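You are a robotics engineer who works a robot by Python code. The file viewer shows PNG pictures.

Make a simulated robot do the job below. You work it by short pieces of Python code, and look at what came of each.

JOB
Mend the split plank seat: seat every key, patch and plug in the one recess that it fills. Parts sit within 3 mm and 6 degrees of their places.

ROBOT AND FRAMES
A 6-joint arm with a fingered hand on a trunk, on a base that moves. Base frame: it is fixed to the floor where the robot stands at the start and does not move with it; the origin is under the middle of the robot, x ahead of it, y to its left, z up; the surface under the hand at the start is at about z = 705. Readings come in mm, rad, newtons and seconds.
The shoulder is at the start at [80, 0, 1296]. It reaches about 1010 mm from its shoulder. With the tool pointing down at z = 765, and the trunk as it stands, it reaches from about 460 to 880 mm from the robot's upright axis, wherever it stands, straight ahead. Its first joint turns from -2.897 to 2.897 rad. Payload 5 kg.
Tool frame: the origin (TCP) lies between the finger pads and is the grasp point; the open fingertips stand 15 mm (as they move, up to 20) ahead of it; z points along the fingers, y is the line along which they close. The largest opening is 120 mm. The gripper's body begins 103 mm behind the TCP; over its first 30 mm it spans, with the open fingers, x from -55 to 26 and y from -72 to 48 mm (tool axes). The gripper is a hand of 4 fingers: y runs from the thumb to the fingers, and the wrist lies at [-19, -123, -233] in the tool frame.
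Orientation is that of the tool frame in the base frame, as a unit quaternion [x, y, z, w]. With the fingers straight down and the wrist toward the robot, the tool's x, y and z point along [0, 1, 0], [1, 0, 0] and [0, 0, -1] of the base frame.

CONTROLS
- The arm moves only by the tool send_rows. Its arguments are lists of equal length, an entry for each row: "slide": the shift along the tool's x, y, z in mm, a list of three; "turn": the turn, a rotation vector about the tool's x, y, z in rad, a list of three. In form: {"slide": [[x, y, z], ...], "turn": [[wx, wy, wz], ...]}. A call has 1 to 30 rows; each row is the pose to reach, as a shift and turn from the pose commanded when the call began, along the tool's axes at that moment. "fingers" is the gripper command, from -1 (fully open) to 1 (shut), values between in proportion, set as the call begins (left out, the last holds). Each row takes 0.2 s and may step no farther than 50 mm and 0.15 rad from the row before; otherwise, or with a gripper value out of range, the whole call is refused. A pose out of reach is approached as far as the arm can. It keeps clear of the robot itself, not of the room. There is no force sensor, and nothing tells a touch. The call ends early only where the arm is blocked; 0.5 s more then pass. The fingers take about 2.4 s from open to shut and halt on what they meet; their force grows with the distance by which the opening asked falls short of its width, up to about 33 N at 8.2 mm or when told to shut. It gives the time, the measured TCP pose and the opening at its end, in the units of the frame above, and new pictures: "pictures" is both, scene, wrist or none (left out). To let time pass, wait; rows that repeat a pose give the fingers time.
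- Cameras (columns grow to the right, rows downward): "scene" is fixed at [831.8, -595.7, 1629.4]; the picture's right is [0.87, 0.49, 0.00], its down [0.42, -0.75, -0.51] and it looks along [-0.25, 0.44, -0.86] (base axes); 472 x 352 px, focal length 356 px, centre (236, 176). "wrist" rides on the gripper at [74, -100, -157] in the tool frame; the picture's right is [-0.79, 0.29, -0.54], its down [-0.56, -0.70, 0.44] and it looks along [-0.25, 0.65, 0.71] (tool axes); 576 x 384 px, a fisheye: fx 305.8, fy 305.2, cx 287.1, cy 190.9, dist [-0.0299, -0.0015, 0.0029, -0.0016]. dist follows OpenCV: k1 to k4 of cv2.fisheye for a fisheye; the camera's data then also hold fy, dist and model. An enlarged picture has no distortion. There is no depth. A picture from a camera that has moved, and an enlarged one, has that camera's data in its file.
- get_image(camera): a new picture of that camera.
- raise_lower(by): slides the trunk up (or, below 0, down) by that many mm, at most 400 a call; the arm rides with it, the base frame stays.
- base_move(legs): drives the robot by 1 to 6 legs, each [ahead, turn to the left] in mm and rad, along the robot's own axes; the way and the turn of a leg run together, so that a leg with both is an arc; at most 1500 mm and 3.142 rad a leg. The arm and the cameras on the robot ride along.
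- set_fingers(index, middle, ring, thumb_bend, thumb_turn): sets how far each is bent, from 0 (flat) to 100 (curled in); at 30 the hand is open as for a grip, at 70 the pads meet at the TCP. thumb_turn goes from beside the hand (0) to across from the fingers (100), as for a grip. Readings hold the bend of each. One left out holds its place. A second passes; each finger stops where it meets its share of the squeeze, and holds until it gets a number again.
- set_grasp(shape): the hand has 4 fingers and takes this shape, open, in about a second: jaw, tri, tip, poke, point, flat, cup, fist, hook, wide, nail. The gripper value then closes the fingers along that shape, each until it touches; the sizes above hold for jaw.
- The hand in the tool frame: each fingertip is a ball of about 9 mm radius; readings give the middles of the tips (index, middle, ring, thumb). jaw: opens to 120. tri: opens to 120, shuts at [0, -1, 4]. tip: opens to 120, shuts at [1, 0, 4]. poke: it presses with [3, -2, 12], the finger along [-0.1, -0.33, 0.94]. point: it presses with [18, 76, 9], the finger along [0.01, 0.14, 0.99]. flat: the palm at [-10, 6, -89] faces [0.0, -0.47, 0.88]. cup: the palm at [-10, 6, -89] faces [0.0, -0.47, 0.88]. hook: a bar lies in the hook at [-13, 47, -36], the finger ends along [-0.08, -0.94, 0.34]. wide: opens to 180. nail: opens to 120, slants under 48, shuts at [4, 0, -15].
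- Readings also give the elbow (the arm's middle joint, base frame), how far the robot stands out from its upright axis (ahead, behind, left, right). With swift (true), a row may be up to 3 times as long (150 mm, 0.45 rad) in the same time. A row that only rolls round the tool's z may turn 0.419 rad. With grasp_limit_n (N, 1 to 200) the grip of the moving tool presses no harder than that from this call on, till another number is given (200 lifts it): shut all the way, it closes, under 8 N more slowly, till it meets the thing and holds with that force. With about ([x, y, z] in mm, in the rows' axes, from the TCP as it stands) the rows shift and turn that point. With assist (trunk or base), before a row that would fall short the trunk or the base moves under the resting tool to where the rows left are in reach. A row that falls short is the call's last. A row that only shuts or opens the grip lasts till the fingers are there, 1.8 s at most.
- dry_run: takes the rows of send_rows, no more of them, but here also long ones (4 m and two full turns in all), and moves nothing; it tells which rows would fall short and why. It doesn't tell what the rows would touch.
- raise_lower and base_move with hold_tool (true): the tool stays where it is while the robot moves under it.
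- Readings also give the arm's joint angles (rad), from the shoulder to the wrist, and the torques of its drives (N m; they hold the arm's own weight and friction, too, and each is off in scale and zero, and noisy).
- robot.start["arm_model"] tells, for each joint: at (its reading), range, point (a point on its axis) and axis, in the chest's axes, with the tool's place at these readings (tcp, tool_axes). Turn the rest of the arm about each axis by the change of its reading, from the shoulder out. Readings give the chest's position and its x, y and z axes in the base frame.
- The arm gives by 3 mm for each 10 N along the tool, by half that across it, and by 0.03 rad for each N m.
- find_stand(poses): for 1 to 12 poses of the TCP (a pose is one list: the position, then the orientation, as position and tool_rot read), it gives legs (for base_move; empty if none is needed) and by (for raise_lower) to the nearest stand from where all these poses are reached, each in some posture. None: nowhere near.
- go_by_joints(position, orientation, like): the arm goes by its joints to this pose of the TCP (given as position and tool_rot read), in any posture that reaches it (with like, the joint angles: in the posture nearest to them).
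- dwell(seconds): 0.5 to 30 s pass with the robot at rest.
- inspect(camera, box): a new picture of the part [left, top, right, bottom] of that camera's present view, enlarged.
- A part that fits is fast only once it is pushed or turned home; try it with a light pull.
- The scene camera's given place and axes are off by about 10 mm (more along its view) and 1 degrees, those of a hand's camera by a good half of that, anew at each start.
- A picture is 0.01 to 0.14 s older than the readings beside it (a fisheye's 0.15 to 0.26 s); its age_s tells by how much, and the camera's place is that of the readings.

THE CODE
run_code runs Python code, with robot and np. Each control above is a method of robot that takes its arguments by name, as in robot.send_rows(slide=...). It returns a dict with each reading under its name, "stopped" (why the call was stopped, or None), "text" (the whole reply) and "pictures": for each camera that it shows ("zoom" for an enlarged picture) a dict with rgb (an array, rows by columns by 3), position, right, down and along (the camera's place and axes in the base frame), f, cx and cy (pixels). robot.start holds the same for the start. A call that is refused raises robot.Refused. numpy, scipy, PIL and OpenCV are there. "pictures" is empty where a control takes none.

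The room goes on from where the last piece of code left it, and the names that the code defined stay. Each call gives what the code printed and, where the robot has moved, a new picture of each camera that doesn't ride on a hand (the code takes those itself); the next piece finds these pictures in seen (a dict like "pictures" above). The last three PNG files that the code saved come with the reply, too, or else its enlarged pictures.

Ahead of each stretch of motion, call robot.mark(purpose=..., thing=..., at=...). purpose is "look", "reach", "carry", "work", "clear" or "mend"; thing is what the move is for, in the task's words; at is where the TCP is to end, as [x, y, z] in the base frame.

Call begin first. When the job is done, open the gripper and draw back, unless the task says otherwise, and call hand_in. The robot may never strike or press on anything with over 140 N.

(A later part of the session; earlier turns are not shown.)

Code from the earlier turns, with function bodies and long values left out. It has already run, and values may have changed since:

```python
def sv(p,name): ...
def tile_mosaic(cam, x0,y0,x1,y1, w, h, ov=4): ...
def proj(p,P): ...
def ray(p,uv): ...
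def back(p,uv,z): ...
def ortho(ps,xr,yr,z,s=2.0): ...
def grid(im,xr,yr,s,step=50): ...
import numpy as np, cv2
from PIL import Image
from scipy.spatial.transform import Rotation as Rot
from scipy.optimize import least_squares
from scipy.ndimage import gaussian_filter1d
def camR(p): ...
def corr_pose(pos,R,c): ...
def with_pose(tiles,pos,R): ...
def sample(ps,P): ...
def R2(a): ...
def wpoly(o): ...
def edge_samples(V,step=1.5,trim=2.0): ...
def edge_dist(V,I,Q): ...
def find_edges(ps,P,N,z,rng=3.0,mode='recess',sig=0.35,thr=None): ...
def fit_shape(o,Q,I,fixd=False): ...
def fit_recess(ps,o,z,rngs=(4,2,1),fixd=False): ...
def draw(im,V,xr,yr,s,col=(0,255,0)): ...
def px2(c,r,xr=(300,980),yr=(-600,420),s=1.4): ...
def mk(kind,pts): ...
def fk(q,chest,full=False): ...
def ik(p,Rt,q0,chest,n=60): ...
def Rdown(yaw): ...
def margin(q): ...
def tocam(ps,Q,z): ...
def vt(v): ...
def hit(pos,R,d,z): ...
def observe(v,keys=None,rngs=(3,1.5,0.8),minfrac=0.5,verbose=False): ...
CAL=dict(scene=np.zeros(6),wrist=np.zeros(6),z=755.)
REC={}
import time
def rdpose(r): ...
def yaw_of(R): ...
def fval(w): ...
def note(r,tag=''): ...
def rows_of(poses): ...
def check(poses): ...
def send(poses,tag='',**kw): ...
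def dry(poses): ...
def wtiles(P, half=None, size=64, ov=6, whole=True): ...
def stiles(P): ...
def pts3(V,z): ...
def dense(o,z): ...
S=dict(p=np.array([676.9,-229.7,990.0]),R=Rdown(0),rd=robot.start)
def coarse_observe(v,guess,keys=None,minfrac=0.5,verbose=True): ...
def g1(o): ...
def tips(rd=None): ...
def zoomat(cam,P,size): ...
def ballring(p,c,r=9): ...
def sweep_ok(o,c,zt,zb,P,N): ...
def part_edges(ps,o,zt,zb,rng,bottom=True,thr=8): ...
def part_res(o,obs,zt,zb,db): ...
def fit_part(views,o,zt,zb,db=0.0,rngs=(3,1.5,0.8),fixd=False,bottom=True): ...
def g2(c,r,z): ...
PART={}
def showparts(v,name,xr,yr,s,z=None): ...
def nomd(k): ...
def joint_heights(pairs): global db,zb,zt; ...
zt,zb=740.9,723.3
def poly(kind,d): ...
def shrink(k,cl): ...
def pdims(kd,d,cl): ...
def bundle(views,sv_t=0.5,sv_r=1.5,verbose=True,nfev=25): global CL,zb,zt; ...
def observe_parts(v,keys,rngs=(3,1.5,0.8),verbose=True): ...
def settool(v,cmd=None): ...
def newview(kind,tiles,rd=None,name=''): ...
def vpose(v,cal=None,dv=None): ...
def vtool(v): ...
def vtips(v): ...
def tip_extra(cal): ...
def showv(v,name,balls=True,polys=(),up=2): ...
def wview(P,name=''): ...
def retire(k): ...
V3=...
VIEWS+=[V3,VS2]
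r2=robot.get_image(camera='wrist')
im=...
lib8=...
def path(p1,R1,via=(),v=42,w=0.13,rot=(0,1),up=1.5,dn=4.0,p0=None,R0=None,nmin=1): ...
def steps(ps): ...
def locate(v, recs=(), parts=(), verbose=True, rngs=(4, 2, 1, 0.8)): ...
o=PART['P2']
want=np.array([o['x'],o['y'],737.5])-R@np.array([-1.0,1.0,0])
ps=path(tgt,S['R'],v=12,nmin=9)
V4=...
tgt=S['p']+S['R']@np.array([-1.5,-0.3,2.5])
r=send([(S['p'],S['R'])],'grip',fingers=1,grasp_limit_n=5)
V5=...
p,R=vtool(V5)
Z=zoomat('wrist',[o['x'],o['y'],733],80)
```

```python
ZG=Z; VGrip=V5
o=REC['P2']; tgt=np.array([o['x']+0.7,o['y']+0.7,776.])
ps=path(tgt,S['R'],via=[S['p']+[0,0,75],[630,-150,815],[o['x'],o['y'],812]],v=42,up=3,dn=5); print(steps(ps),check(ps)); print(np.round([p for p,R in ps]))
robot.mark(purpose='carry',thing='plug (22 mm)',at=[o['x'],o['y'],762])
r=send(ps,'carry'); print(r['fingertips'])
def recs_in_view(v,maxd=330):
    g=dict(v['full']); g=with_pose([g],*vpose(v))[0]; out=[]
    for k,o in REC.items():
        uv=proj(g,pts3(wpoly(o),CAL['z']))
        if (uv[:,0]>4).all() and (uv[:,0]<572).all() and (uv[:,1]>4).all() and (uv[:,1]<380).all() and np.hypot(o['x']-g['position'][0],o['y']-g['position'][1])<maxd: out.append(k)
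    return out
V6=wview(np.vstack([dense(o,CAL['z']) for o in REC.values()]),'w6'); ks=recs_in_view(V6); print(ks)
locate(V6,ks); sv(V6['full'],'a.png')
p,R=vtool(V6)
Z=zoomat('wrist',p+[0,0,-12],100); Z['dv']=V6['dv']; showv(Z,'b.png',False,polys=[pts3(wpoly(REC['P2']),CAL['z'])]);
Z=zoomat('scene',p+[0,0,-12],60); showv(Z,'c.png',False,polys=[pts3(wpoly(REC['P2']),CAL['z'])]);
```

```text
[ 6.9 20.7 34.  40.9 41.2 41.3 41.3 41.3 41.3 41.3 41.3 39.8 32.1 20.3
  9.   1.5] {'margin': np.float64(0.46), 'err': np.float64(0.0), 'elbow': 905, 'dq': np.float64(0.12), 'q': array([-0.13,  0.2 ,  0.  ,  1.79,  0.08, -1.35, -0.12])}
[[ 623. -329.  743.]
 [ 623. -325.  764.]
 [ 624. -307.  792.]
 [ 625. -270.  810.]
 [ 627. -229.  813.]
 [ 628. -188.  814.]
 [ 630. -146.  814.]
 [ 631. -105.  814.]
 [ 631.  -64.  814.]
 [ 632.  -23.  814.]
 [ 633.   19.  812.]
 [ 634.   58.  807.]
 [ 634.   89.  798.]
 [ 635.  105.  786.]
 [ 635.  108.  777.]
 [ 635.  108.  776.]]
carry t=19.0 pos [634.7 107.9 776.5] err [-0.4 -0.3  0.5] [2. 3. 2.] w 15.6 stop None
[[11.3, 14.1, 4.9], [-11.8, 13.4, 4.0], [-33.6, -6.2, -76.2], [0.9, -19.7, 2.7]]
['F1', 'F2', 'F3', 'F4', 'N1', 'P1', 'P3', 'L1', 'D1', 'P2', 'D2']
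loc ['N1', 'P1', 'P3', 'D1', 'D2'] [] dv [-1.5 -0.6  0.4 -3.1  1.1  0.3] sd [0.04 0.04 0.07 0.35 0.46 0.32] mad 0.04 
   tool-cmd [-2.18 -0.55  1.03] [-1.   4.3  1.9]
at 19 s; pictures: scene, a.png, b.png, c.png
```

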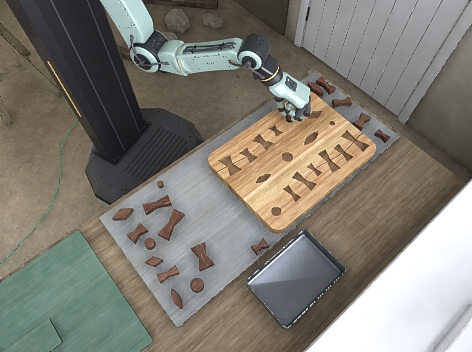

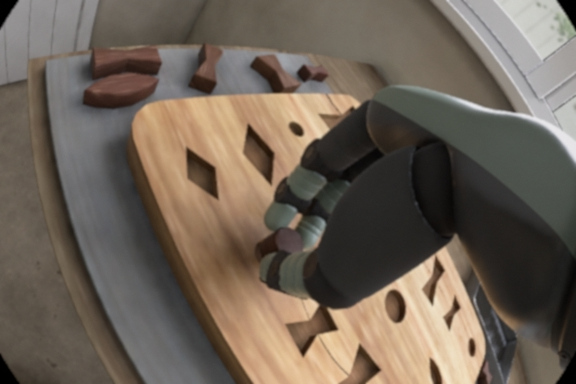

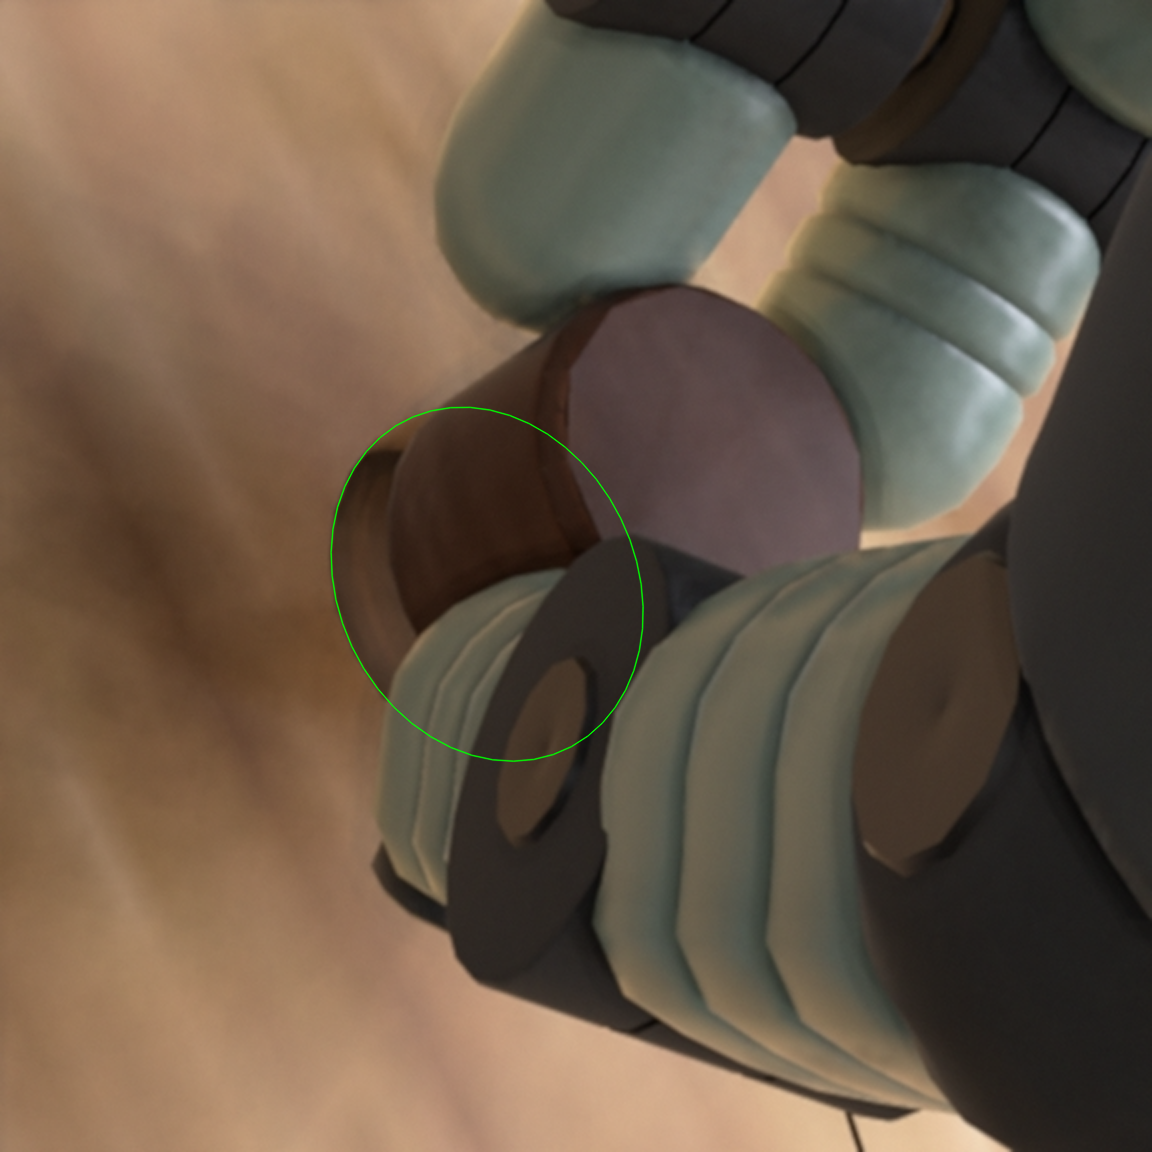

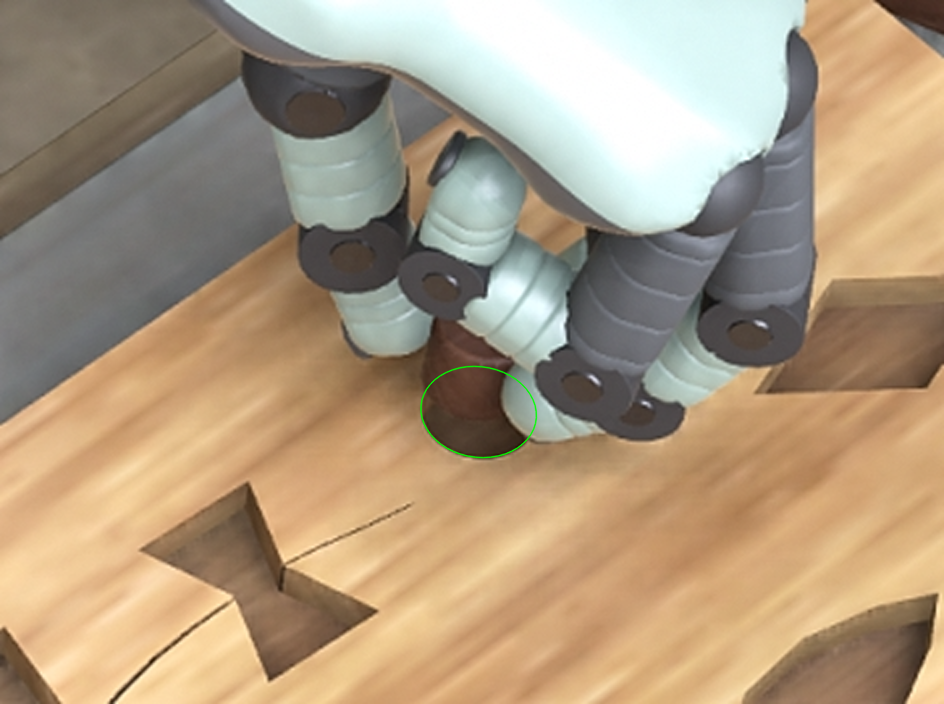

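```python
lib9=r'''
from scipy.ndimage import map_coordinates,gaussian_filter
BV=1.1
def inset(V,b):
    n=len(V); out=[]
    for i in range(n):
        t0=V[i]-V[i-1];t1=V[(i+1)%n]-V[i];t0=t0/np.linalg.norm(t0);t1=t1/np.linalg.norm(t1)
        n0=np.array([t0[1],-t0[0]]);n1=np.array([t1[1],-t1[0]]); out.append(V[i]-b*(n0+n1)/(1+n0@n1))
    return np.array(out)
def magenta(C): return (C[...,0]-2*C[...,1]+C[...,2])/np.maximum(C.sum(-1),30)
def model_pts(k,cam_l,step=1.0):
    # edge points (part frame), tangents, outward hint, kind; cam_l: camera in the part frame
    V=poly(PART[k]['kind'],PART[k]['d']); hw=(zt-zb)/2; Vi=inset(V,BV); n=len(V); out=[]
    T=np.roll(V,-1,0)-V; L=np.linalg.norm(T,axis=1); T=T/L[:,None]; N=np.c_[T[:,1],-T[:,0]]; M=(V+np.roll(V,-1,0))/2
    fac=((cam_l[:2]-M)*N).sum(1)/(cam_l[2]-hw)
    for i in range(n):
        ss=[.5] if L[i]<4 else np.linspace(1.5,L[i]-1.5,int((L[i]-3)/step)+1)/L[i]
        for s in ss:
            p=V[i]*(1-s)+V[(i+1)%n]*s; pi=Vi[i]*(1-s)+Vi[(i+1)%n]*s; t=np.r_[T[i],0]; nn=np.r_[N[i],0]
            if fac[i]<-0.05: out.append((np.r_[p,hw] if fac[i]>-1 else np.r_[pi,hw+BV],t,nn,0))
            if fac[i]>0.05: out.append((np.r_[p,-hw],t,nn,1))
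            if fac[i]>-0.1: out.append((np.r_[pi,hw+BV],t,nn,2))
        if fac[i]*fac[i-1]<0 and (T[i-1][0]*T[i][1]-T[i-1][1]*T[i][0])>0:
            nn=N[i]+N[i-1]; vd=V[i]-cam_l[:2]; pr=np.array([vd[1],-vd[0]]); pr=pr/np.linalg.norm(pr)*np.sign(pr@nn)
            for z in np.arange(-hw+1.5,hw-1,step): out.append((np.r_[V[i],z],np.array([0,0,1.]),np.r_[pr,0],3))
    P,Tt,Nn,K=map(np.array,zip(*out))
    # drop what the part hides itself
    vis=np.ones(len(P),bool); Vf=inset(V,0.25).astype(np.float32)
    for i in range(len(P)):
        if K[i] in(0,2): continue
        d=cam_l-P[i]
        for z in np.linspace(P[i,2]+1,hw,8):
            q=P[i]+d*(z-P[i,2])/d[2]
            if cv2.pointPolygonTest(Vf,(float(q[0]),float(q[1])),False)>0: vis[i]=False;break
    return P[vis],Tt[vis],Nn[vis],K[vis]
def held_edges(v,k,c,Rp,rng,mthr=0.07):
    ps=vt(v); cam=ps[0]['position']; P,T,N,K=model_pts(k,Rp.T@(cam-c))
    Pw=c+P@Rp.T; Tw=T@Rp.T; Nw=N@Rp.T; D=Pw-cam; D/=np.linalg.norm(D,axis=1,keepdims=True)
    E=np.cross(Tw,D); E/=np.linalg.norm(E,axis=1,keepdims=True); E*=np.sign((E*Nw).sum(1))[:,None]
    s=np.arange(-rng-1.2,rng+1.21,0.08)
    C=sample(ps,Pw[:,None,None,:]+E[:,None,None,:]*s[None,:,None,None]+Tw[:,None,None,:]*np.array([-.4,0,.4])[None,None,:,None]).mean(2)
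    ok=~np.isnan(C).any((1,2)); C=np.nan_to_num(C,nan=1.); sg=(0.16 if v['kind']=='wrist' else 0.35)/0.08
    G=gaussian_filter1d(np.sqrt(np.maximum(C,0))*16,sg,axis=1,order=1)/0.08; g=np.linalg.norm(G,axis=2); m=magenta(gaussian_filter1d(C,sg,axis=1))
    off=np.zeros(len(P)); w=int(0.6/0.08) if v['kind']=='wrist' else 12
    for i in range(len(P)):
        best=None
        for j in range(15,len(s)-15):
            if g[i,j]>=g[i,j-1] and g[i,j]>g[i,j+1] and g[i,j]>(9 if v['kind']=='wrist' else 6) and m[i,j-w]>mthr:
                if K[i]==2:
                    if not(m[i,j+w]>mthr and G[i,j,2]<0): continue
                elif not(m[i,j+w]<m[i,j-w]-0.02 and m[i,min(j+2*w,len(s)-1)]<0.11): continue
                sc=np.sqrt(g[i,j])*np.exp(-.5*(s[j]/rng)**2)
                if best is None or sc>best[0]: best=(sc,j)
        if best is None: ok[i]=False; continue
        j=best[1]; den=g[i,j-1]-2*g[i,j]+g[i,j+1]; off[i]=s[j]+(0.04*(g[i,j-1]-g[i,j+1])/den if den<0 else 0)
    Q=Pw+E*off[:,None]
    return dict(v=v,P=P[ok],E=E[ok],Q=Q[ok],K=K[ok],cam=cam,n=len(P))
def held_res(ob,c,Rp):
    X=c+ob['P']@Rp.T; dq=ob['Q']-ob['cam']; E=ob['E']-dq*((ob['E']*dq).sum(1)/(dq*dq).sum(1))[:,None]
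    return ((X-ob['cam'])*E).sum(1)
def fit_held(views,k,c0,R0,sig=(3,3,0.5,30,30,100),rngs=(2.5,1.5,0.8,0.5),verbose=True,start=None):
    x=np.zeros(6) if start is None else np.array(start,float); sig=np.array(sig,float)
    if PART[k]['kind']=='plug': sig[5]=0.1
    un=lambda x:(c0+x[:3],Rot.from_rotvec(x[3:]/1000).as_matrix()@R0)
    for rng in rngs:
        obs=[held_edges(v,k,*un(x),rng) for v in views]; obs=[o for o in obs if len(o['P'])]
        sc=max(0.12,rng/4)
        def f(x):
            r=[]
            for o in obs:
                e=held_res(o,*un(x))/(sc if o['v']['kind']=='wrist' else sc*1.6); r.append(np.sign(e)*np.sqrt(2*np.log1p(e*e/2))*min(1,np.sqrt(20/len(e))))
            return np.concatenate(r+[x/sig])
        s=least_squares(f,x,x_scale=[1,1,1,30,30,30]); x=s.x
    C=np.linalg.inv(s.jac.T@s.jac); c,Rp=un(x)
    if verbose:
        print('held',k,'d',np.round(x,2),'sd',np.round(np.sqrt(np.diag(C)),2))
        for o in obs:
            e=held_res(o,c,Rp); print('    ',o['v']['kind'],'n',len(e),'of',o['n'],[(int(kk),int((o['K']==kk).sum()),round(float(np.median(e[o['K']==kk])),2)) for kk in np.unique(o['K'])],'mad %.2f'%np.median(abs(e)))
    return c,Rp,obs
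def show_held(v,k,c,Rp,obs=None,name=None,rec=None,up=2):
    p=vt(v)[0]; im=np.asarray(p['rgb']).astype(float); im=(255*(im/255)**0.7).astype(np.uint8); im=cv2.resize(im,None,fx=up,fy=up,interpolation=cv2.INTER_CUBIC)
    P,T,N,K=model_pts(k,Rp.T@(p['position']-c)); U=lambda X:np.round(((proj(p,X)+.5)*up-.5)*16).astype(np.int32)
    for a,b in zip(U(c+(P-T*.3)@Rp.T),U(c+(P+T*.3)@Rp.T)): cv2.line(im,tuple(map(int,a)),tuple(map(int,b)),(0,255,0),1,cv2.LINE_AA,4)
    for o in obs or []:
        if o['v'] is v or o['v']['kind']==v['kind']:
            for a in U(o['Q']): cv2.circle(im,tuple(map(int,a)),24,(255,255,0),-1,cv2.LINE_AA,4)
    if rec: cv2.polylines(im,[U(pts3(wpoly(REC[rec]),CAL['z']))],True,(0,200,255),1,cv2.LINE_AA,4)
    if name: Image.fromarray(im).save(name)
    return im
def Rz(a): return Rot.from_rotvec([0,0,a]).as_matrix()
'''
exec(lib9); open('lib9.py','w').write(lib9)
o=PART['P2']; c0=np.array([o['x'],o['y'],(zt+zb)/2])
c,Rp,obs=fit_held([ZG],'P2',c0,np.eye(3),sig=(3,3,0.2,10,10,100)); i1=show_held(ZG,'P2',c,Rp,obs)
p,R=vtool(ZG); H=(R.T@(c-p),R.T@Rp); print('in tool',H[0])
p,R=vtool(V6); c0,R0=p+R@H[0],R@H[1]
ZW=zoomat('wrist',c0,70); ZW['dv']=V6['dv']; ZS=zoomat('scene',c0,40)
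c,Rp,obs=fit_held([ZW],'P2',c0,R0,sig=(2,2,0.7,60,60,100))
c,Rp,obs=fit_held([ZW,ZS],'P2',c0,R0,sig=(2,2,0.7,60,60,100))
Image.fromarray(i1).save('a.png'); show_held(ZW,'P2',c,Rp,obs,'b.png','P2'); show_held(ZS,'P2',c,Rp,obs,'c.png','P2')
print('bottom',c+Rp@[0,0,-10],REC['P2'],CAL['z'])
```

```text
held P2 d [-1.74 -0.18 -0.04  2.05  3.57 -0.  ] sd [0.19 0.11 0.2  8.46 7.1  0.1 ]
     wrist n 23 of 103 [(0, 9, 0.01), (2, 11, 0.01), (3, 3, 0.52)] mad 0.06
in tool [ 0.5288891  -0.92687552  6.58235932]
held P2 d [  0.05  -0.43   0.1  -35.41  12.83   0.  ] sd [ 0.46  0.11  0.58 11.96  9.88  0.1 ]
     wrist n 29 of 102 [(0, 9, -0.02), (1, 5, -0.03), (2, 11, 0.02), (3, 4, 0.11)] mad 0.05
held P2 d [  1.43  -0.25  -1.55  35.07 -26.04   0.  ] sd [0.09 0.09 0.1  8.84 7.5  0.1 ]
     wrist n 27 of 102 [(0, 9, -0.01), (1, 5, -0.01), (2, 9, -0.11), (3, 4, 0.1)] mad 0.11
     scene n 22 of 103 [(1, 6, 0.69), (2, 13, -0.08), (3, 3, 0.0)] mad 0.12
bottom [633.51270245 107.95982317 758.90646064] {'kind': 'plug', 'x': np.float64(634.4418184274903), 'y': np.float64(107.45329692999145), 'a': np.float64(-5.710849146918827e-05), 'd': [np.float64(23.35200415864218)]} 751.8195918279398
at 19 s; pictures: a.png, b.png, c.png
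```

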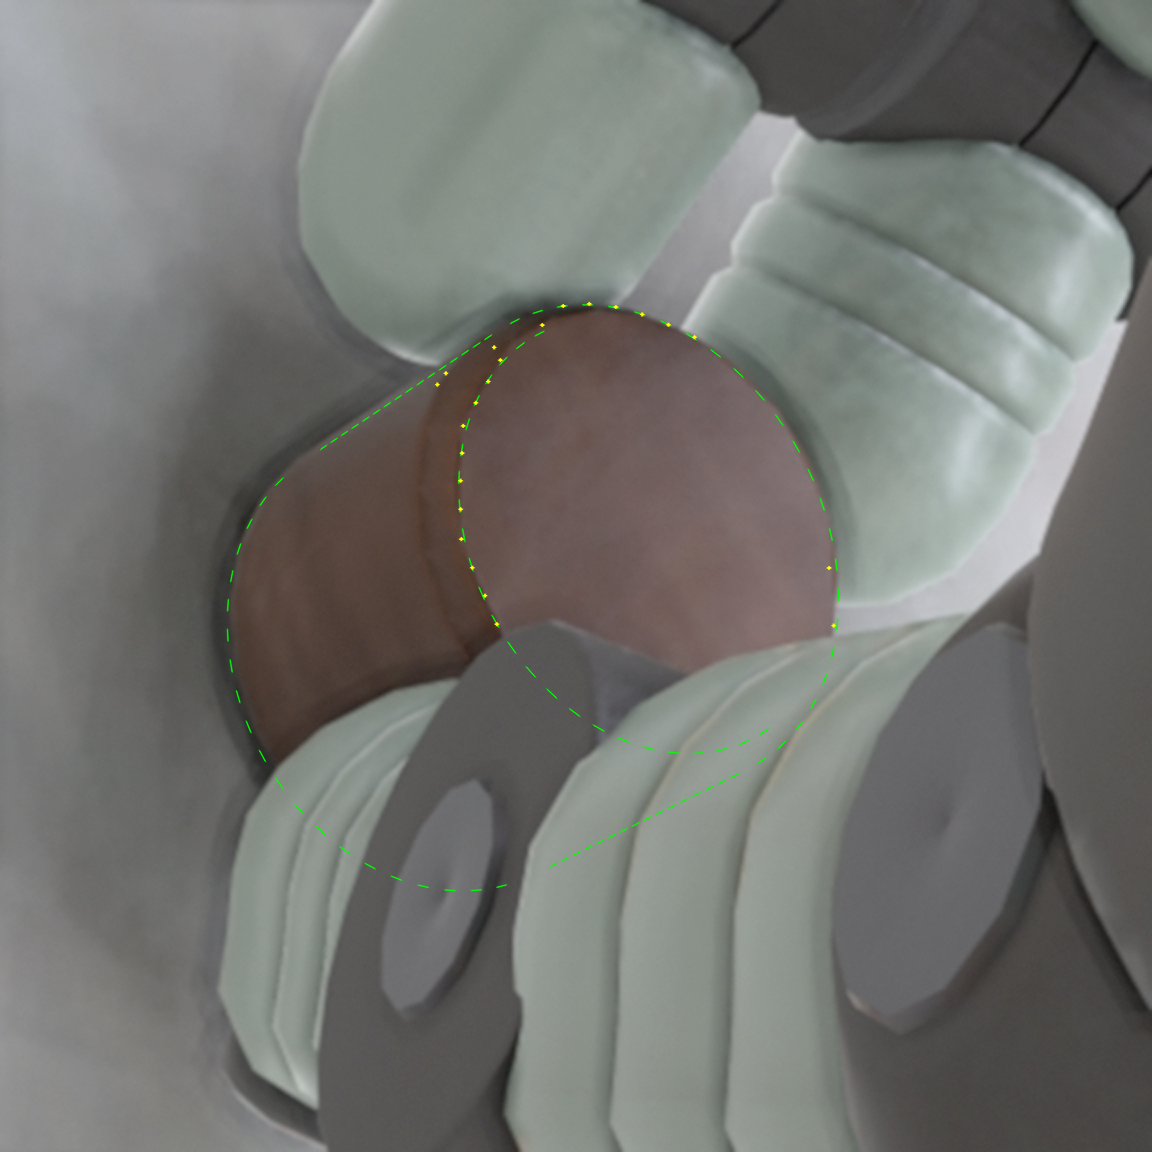

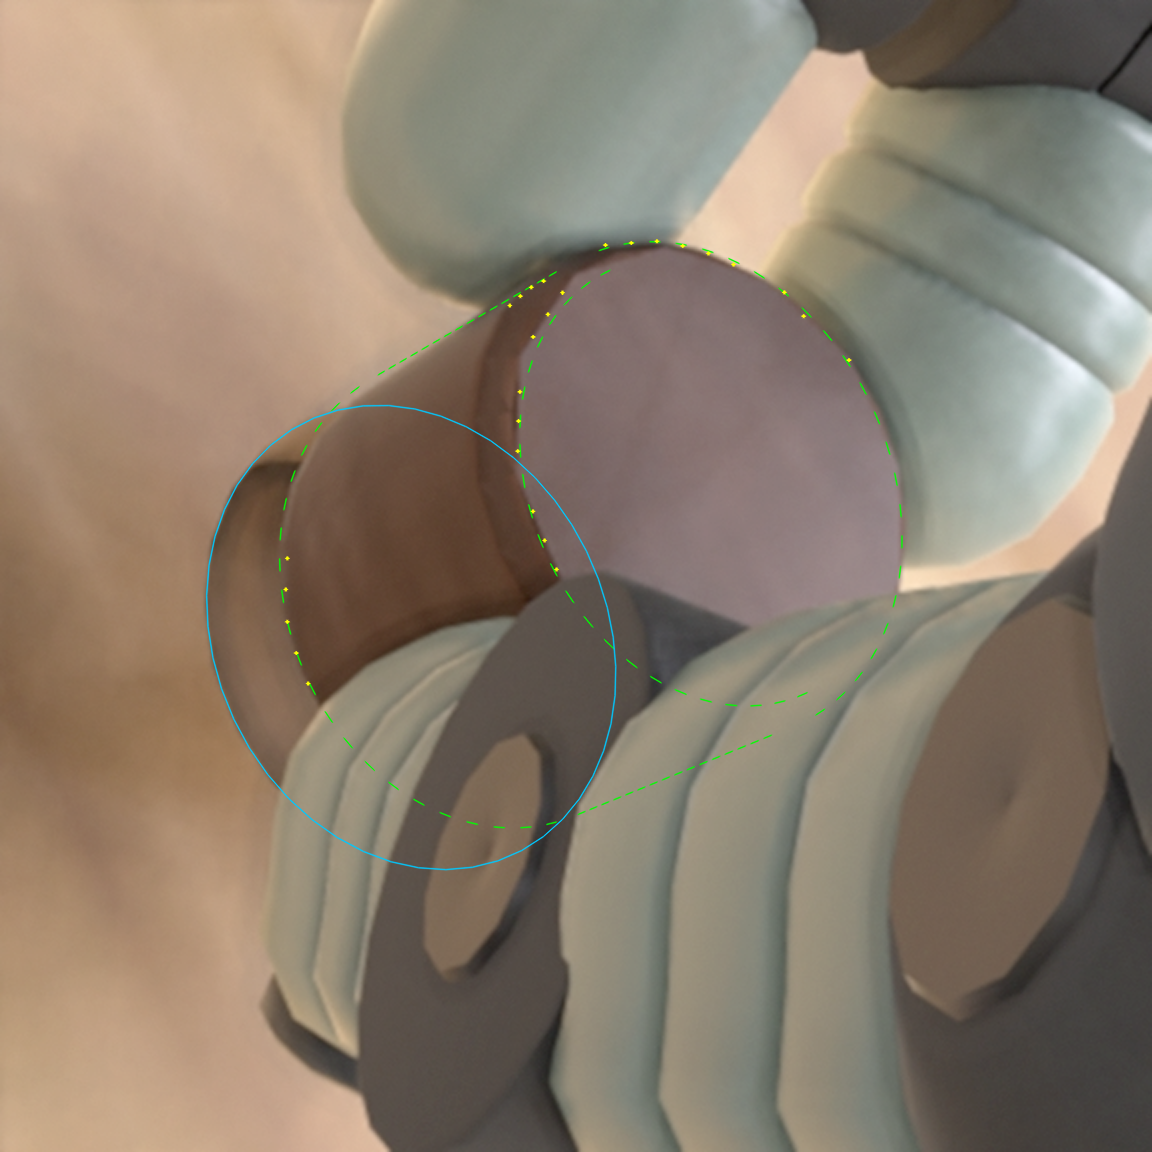

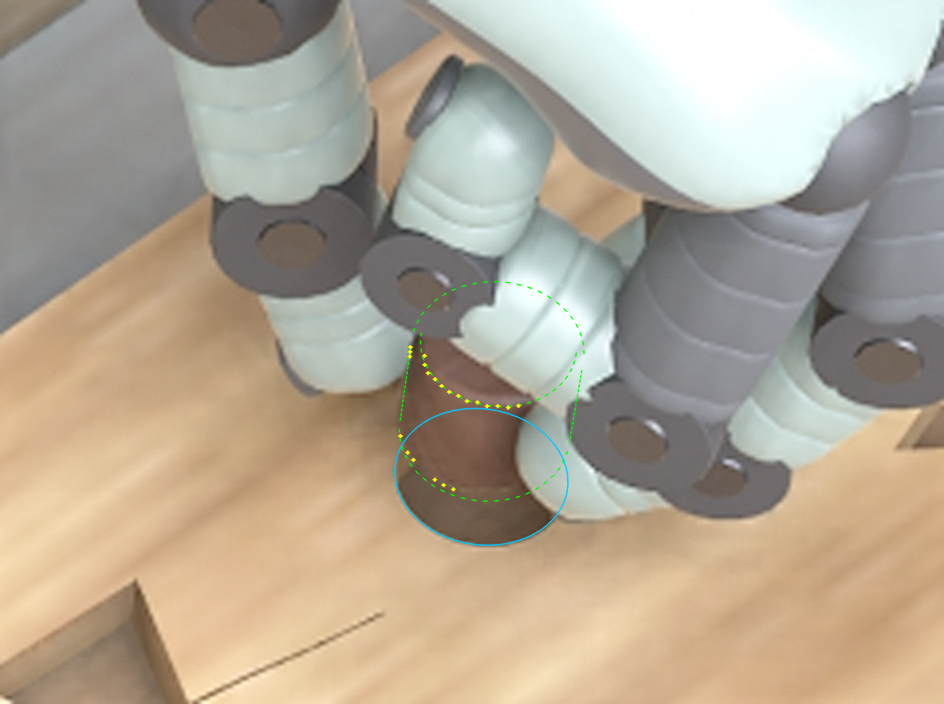

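```python
lib10=r'''
def held_edges(v,k,c,Rp,rng):
    wr=v['kind']=='wrist'
    ps=vt(v); cam=ps[0]['position']; P,T,N,K=model_pts(k,Rp.T@(cam-c))
    if not wr: m=K!=2; P,T,N,K=P[m],T[m],N[m],K[m]
    Pw=c+P@Rp.T; Tw=T@Rp.T; Nw=N@Rp.T; D=Pw-cam; D/=np.linalg.norm(D,axis=1,keepdims=True)
    E=np.cross(Tw,D); E/=np.linalg.norm(E,axis=1,keepdims=True); E*=np.sign((E*Nw).sum(1))[:,None]
    s=np.arange(-rng-2,rng+2.01,0.08)
    C=sample(ps,Pw[:,None,None,:]+E[:,None,None,:]*s[None,:,None,None]+Tw[:,None,None,:]*np.array([-.5,-.25,0,.25,.5])[None,None,:,None]).mean(2)
    ok=~np.isnan(C).any((1,2)); C=np.nan_to_num(C,nan=1.); sg=(0.14 if wr else 0.3)/0.08
    Cs=np.sqrt(np.maximum(C,0))*16; G=gaussian_filter1d(Cs,sg,axis=1,order=1)/0.08
    Gm=G[...,0]-2*G[...,1]+G[...,2]; g=np.sqrt((G*G).sum(2)+4*Gm*Gm); m=magenta(gaussian_filter1d(C,sg*1.5,axis=1))
    off=np.zeros(len(P)); w=8 if wr else 12
    for i in range(len(P)):
        best=None
        for j in range(25,len(s)-25):
            if g[i,j]>=g[i,j-1] and g[i,j]>g[i,j+1] and g[i,j]>(10 if wr else 7):
                mi=max(m[i,j-w],m[i,j-2*w]); mo=min(m[i,j+w],m[i,j+2*w])
                if mi<0.055: continue
                if K[i]==2:
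                    if not(m[i,j+w]>0.055 and G[i,j,2]<0 and G[i,j,2]<G[i,j,0]): continue
                elif not(mo<mi-0.02 and mo<0.075 and m[i,j+w]<0.095): continue
                sc=np.sqrt(g[i,j])*np.exp(-.5*(s[j]/rng)**2)
                if best is None or sc>best[0]: best=(sc,j)
        if best is None: ok[i]=False; continue
        j=best[1]; den=g[i,j-1]-2*g[i,j]+g[i,j+1]; off[i]=s[j]+(0.04*(g[i,j-1]-g[i,j+1])/den if den<0 else 0)
    Q=Pw+E*off[:,None]
    return dict(v=v,P=P[ok],E=E[ok],Q=Q[ok],K=K[ok],cam=cam,n=len(P))
'''
exec(lib10); open('lib10.py','w').write(lib10)
o=PART['P2']; cg=np.array([o['x'],o['y'],(zt+zb)/2])
c,Rp,obs=fit_held([ZG],'P2',cg,np.eye(3),sig=(3,3,0.2,10,10,100)); i1=show_held(ZG,'P2',c,Rp,obs)
p,R=vtool(ZG); H=(R.T@(c-p),R.T@Rp); print('in tool',H[0])
p,R=vtool(V6); c0,R0=p+R@H[0],R@H[1]
c,Rp,obs=fit_held([ZW],'P2',c0,R0,sig=(2,2,0.7,60,60,100),rngs=(1.5,.8,.5));print('bottom',c+Rp@[0,0,-10])
c,Rp,obs=fit_held([ZW,ZS],'P2',c0,R0,sig=(2,2,0.7,60,60,100),rngs=(1.5,.8,.5))
Image.fromarray(i1).save('a.png'); show_held(ZW,'P2',c,Rp,obs,'b.png','P2'); show_held(ZS,'P2',c,Rp,obs,'c.png','P2')
print('bottom',c+Rp@[0,0,-10],REC['P2'],CAL['z'])
```

```text
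held P2 d [-1.54 -0.14 -0.06 -2.05 -0.86  0.  ] sd [0.17 0.07 0.19 6.64 6.87 0.1 ]
     wrist n 47 of 103 [(0, 19, 0.03), (1, 8, 0.04), (2, 11, 0.04), (3, 9, -0.09)] mad 0.09
in tool [ 0.52214219 -0.72069092  6.59800583]
held P2 d [  0.39  -0.28  -0.5  -10.33   9.32   0.  ] sd [0.39 0.11 0.46 8.25 9.98 0.1 ]
     wrist n 47 of 102 [(0, 20, 0.04), (1, 8, 0.03), (2, 11, 0.03), (3, 8, -0.16)] mad 0.10
bottom [632.36016291 107.48325237 759.93780847]
held P2 d [  0.63   0.13  -0.36  22.84 -16.22   0.  ] sd [0.08 0.06 0.11 7.68 7.69 0.1 ]
     wrist n 46 of 102 [(0, 19, 0.25), (1, 8, 0.17), (2, 11, 0.01), (3, 8, 0.17)] mad 0.14
     scene n 30 of 78 [(1, 16, 0.21), (3, 14, 0.23)] mad 0.24
bottom [632.86110297 108.22782172 760.07203659] {'kind': 'plug', 'x': np.float64(634.4418184274903), 'y': np.float64(107.45329692999145), 'a': np.float64(-5.710849146918827e-05), 'd': [np.float64(23.35200415864218)]} 751.8195918279398
at 19 s; pictures: a.png, b.png, c.png
```

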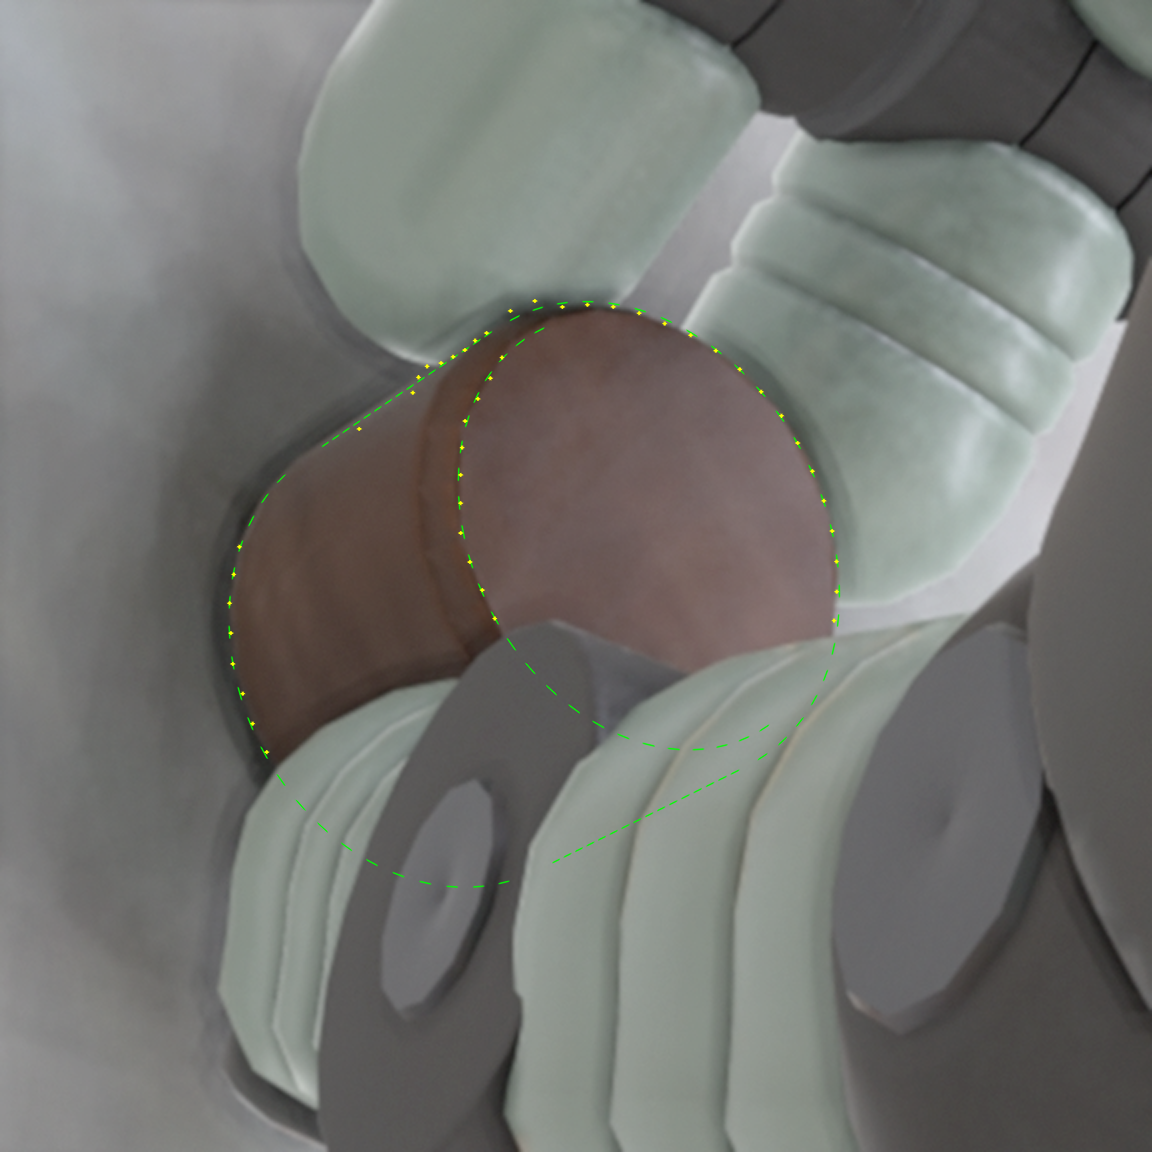

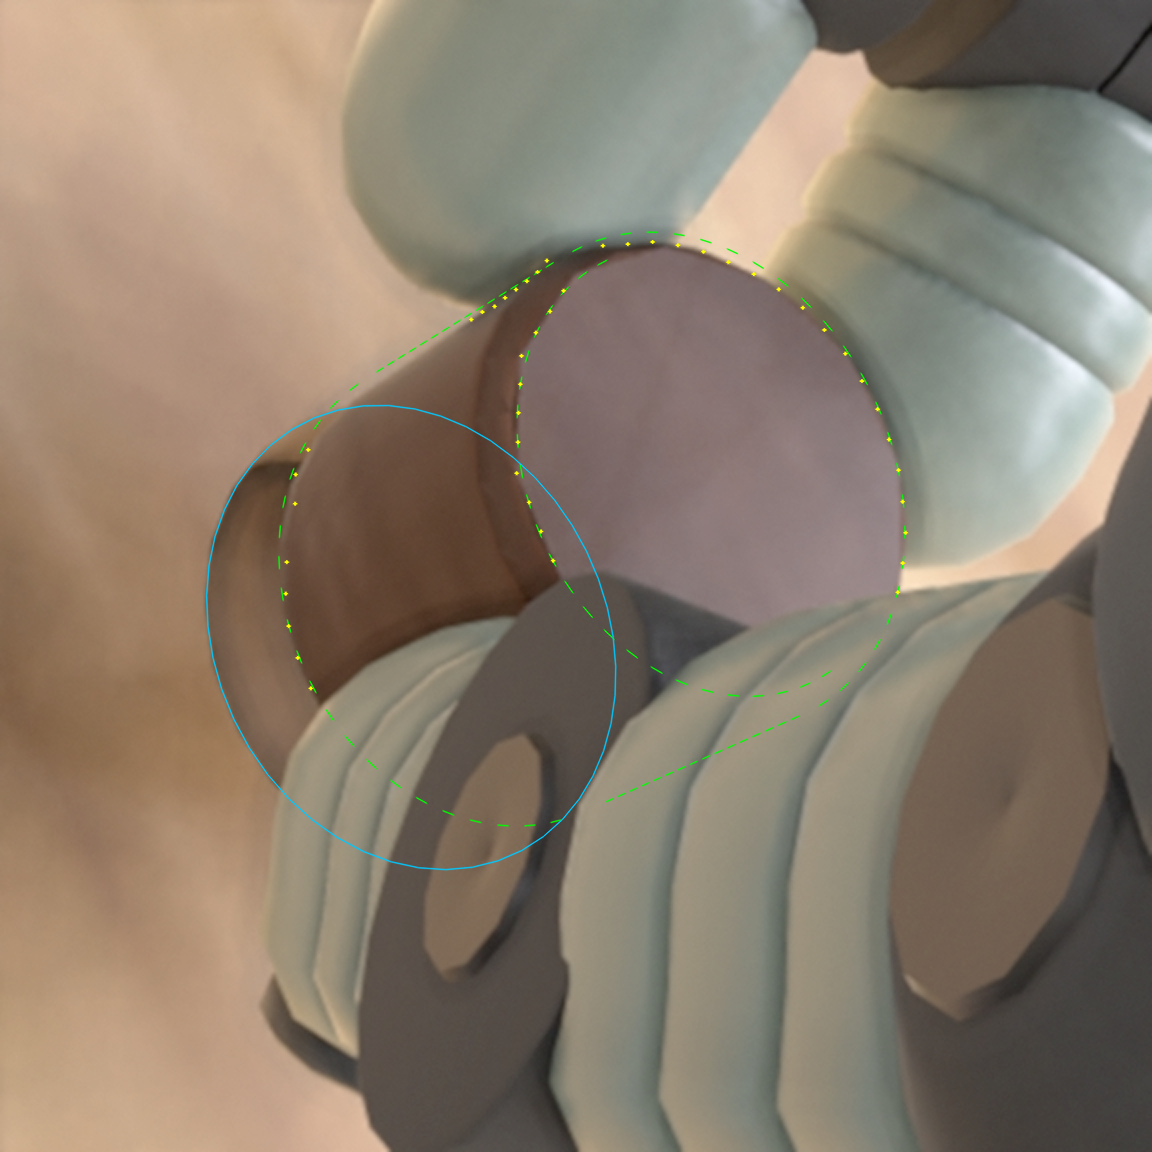

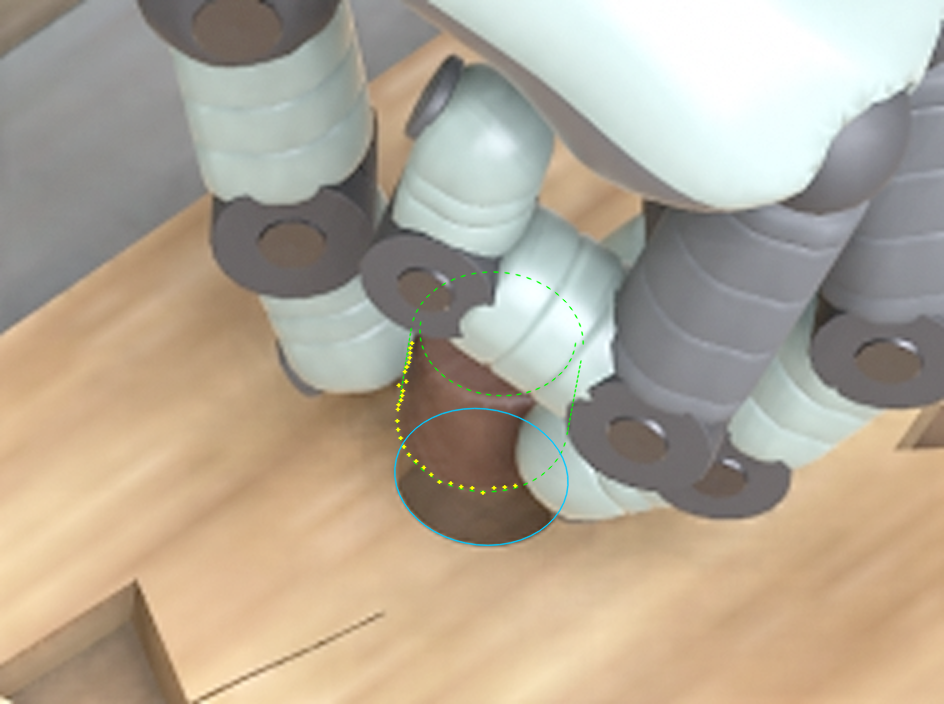

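```python
VIEWS+=[V4,V5,V6]; bundle(VIEWS,0.7,4)
def hold(n=2): return [(S['p'].copy(),S['R'].copy())]*n
def settle(ps,n=2): return ps+[ps[-1]]*n
tgt=S['p']+[1.8,-0.3,-5.3]
r=send(settle([(S['p']+(tgt-S['p'])*f,S['R']) for f in(.45,.85,1)]),'aim'); print(r['fingertips'])
SEATED=set()
def look_plank(name):
    v=wview(np.vstack([dense(o,CAL['z']) for k,o in REC.items() if k not in SEATED]),name); ks=[k for k in recs_in_view(v) if k not in SEATED]; locate(v,ks); return v
def look_held(v,k,H,sig=(2,2,0.5,40,40,60),scene=True,rngs=(1.5,.8,.5),show=True):
    p,R=vtool(v); c0,R0=p+R@H[0],R@H[1]
    sz=int(max(70,max(PART[k]['d'])*1.5+35))
    ZW=zoomat('wrist',c0,sz); ZW['dv']=v['dv']; ZS=zoomat('scene',c0,int(max(40,sz*.45)))
    c,Rp,obs=fit_held([ZW],k,c0,R0,sig=sig,rngs=rngs); res=[(c,Rp)]
    if scene:
        c2,Rp2,obs=fit_held([ZW,ZS],k,c0,R0,sig=sig,rngs=rngs); res.append((c2,Rp2))
    for cc,RR in res:
        b=cc+RR@[0,0,-(zt-zb)/2-BV]; o=REC[k]; da=(np.arctan2(RR[1,0],RR[0,0])-o['a']+np.pi/2)%np.pi-np.pi/2
        print('  bottom-recess',np.round(b-[o['x'],o['y'],CAL['z']],2),'tilt',np.round(RR[:2,2]*1000),'yaw deg %.2f'%np.degrees(da),'in tool',np.round(R.T@(cc-p),2))
    if show:
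        a=show_held(ZW,k,*res[-1],obs,None,k); b=show_held(ZS,k,*res[-1],obs,None,k)
        im=np.zeros((1152,1152+944,3),np.uint8); im[:,:1152]=a; im[:704,1152:]=b; im[720:1104,1152:1152+576]=v['full']['rgb']
        Image.fromarray(cv2.resize(im,None,fx=.7,fy=.7,interpolation=cv2.INTER_AREA)).save('a.png')
    return res
V7=look_plank('w7'); res=look_held(V7,'P2',H)
```

```text
it 7 scene [  6.3  -5.  -22.2 -18.9  -0.7  -0.6] +- [1.2 1.6 1.6 0.3 0.9 1.4]
wrist [-1.   6.8  2.8  2.7 13.8  0.1] +- [0.6 0.7 1.9 1.6 1.6 1.8]
z 752.19 +- 1.6 zt 738.85 zb 720.92 cl 0.31 xy sd [1.5 0.9]
   s0 [0. 0. 0. 0. 0. 0.] [0.03 0.1 ]
   s1 [0. 0. 0. 0. 0. 0.] [0.04 0.  ]
   w0 [-0.1 -1.  -0.2  0.6 -1.1  1.8] [0.04 0.12]
   w1 [-0.1  0.6  0.8  1.2 -1.7  2.4] [0.04 0.14]
   w2 [ 0.6  0.4  1.3  1.3 -0.6 -8.7] [0.02 0.07]
   g [-0.4  0.4 -0.2 -1.  -2.4  0.3] [0.04 0.03]
   w3 [-0.2  0.3 -1.1 -0.9  0.6  0.5] [0.03 0.08]
   s2 [0. 0. 0. 0. 0. 0.] [0.   0.07]
   w4 [ 0.6 -0.2 -0.6  0.1 -0.8  2.3] [0.03 0.5 ]
   w5 [-0.1 -0.1 -0.7 -0.8  0.1  1.2] [0.02 0.  ]
   w6 [-0.2 -0.3  0.6 -2.6  1.  -0.5] [0.03 0.  ]
aim t=20.4 pos [637.5 107.9 769.6] err [ 0.6  0.  -1.1] [3. 0. 2.] w 15.3 stop None
[[11.5, 13.6, 3.6], [-11.4, 15.6, 5.0], [-33.4, -7.7, -73.7], [0.9, -19.7, 2.7]]
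loc ['N1', 'P1', 'P3', 'D1', 'D2'] [] dv [-0.7  0.1 -0.1 -0.4  0.3  1. ] sd [0.04 0.04 0.06 0.33 0.43 0.32] mad 0.03 
   tool-cmd [-0.21  0.03 -0.17] [1.7 1.  1.8]
held P2 d [ 0.25  0.3   0.01 -1.3  -1.46  0.  ] sd [0.34 0.09 0.39 6.97 9.48 0.1 ]
     wrist n 45 of 103 [(0, 15, 0.01), (1, 9, -0.01), (2, 11, 0.02), (3, 10, -0.04)] mad 0.07
held P2 d [-0.11  0.51  0.63  2.04 -7.59 -0.  ] sd [0.08 0.05 0.1  6.72 8.19 0.1 ]
     wrist n 46 of 103 [(0, 15, 0.12), (1, 10, 0.06), (2, 11, 0.06), (3, 10, 0.11)] mad 0.10
     scene n 25 of 78 [(1, 15, 0.21), (3, 10, 0.43)] mad 0.26
  bottom-recess [0.73 0.74 1.69] tilt [-2.  3.] yaw deg -0.06 in tool [ 0.75 -0.4   6.59]
  bottom-recess [0.43 0.98 2.31] tilt [-8. -0.] yaw deg -0.06 in tool [ 1.05 -0.69  5.97]
at 20 s; pictures: scene, a.png
```

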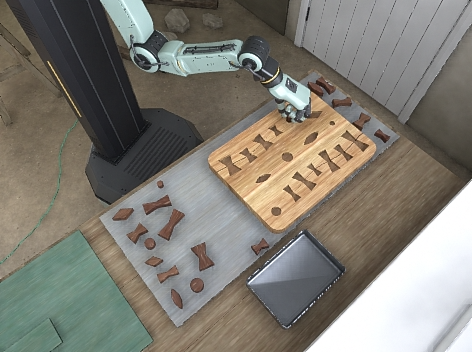

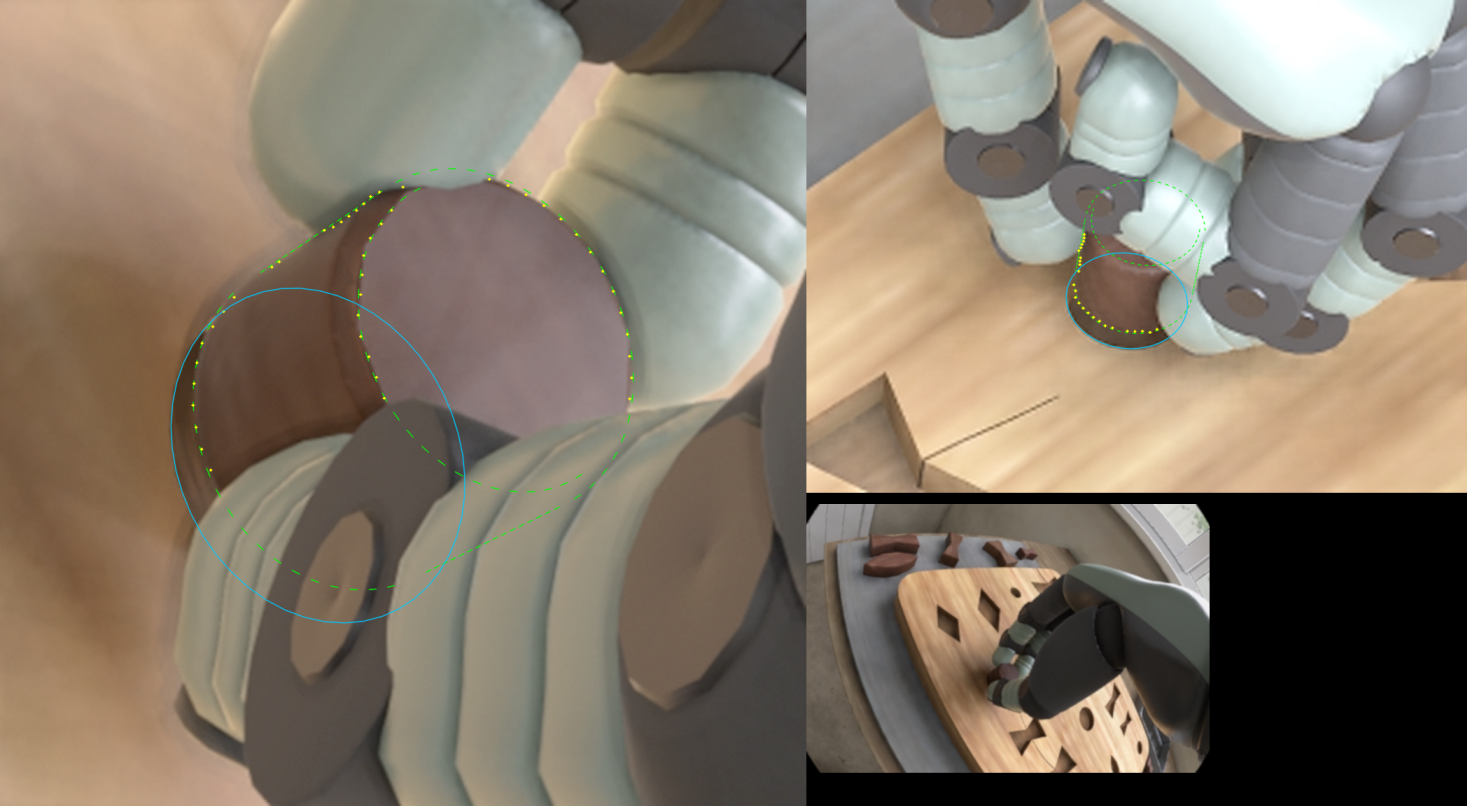

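```python
p0=S['p']+[-0.62,-0.82,0]
robot.mark(purpose='carry',thing='plug (22 mm)',at=list(p0+[0,0,-4.8]))
r=send([(p0+[0,0,z],S['R']) for z in(-0.3,-1.2,-2.6,-4.0,-4.8,-4.8)],'insert'); print(r['fingertips'],r['joint torques'])
V8=look_plank('w8'); res=look_held(V8,'P2',H)
```

```text
insert t=21.7 pos [635.7 107.6 767.3] err [-0.6  0.6  1.4] [3. 0. 2.] w 15.3 stop None
[[11.5, 13.6, 3.6], [-11.7, 14.4, 3.3], [-33.4, -7.7, -73.7], [-0.5, -20.0, 2.7]] [-0.29, 16.99, 1.49, 7.08, 0.03, 1.09, -0.22]
loc ['N1', 'P1', 'P3', 'D1', 'D2'] [] dv [ 0.2 -1.3 -0.9  0.2  0.   0.8] sd [0.04 0.04 0.06 0.33 0.43 0.32] mad 0.03 
   tool-cmd [-0.4  -0.93  1.16] [2.  0.8 2. ]
held P2 d [  0.57   0.03   0.11 -25.38  13.18   0.  ] sd [0.31 0.09 0.37 7.3  9.48 0.1 ]
     wrist n 49 of 102 [(0, 16, 0.01), (1, 6, -0.01), (2, 11, -0.01), (3, 16, -0.03)] mad 0.08
held P2 d [  0.06   0.25   0.88 -23.77  12.04  -0.  ] sd [0.07 0.05 0.09 6.55 7.95 0.1 ]
     wrist n 50 of 103 [(0, 16, 0.1), (1, 7, 0.03), (2, 11, 0.01), (3, 16, 0.07)] mad 0.08
     scene n 26 of 78 [(1, 16, 0.16), (3, 10, 0.23)] mad 0.23
  bottom-recess [ 0.1  -1.56 -1.67] tilt [12. 27.] yaw deg -0.05 in tool [ 0.4  -0.16  6.48]
  bottom-recess [-0.41 -1.31 -0.9 ] tilt [11. 25.] yaw deg -0.05 in tool [ 0.75 -0.6   5.72]
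at 22 s; pictures: scene, a.png
```

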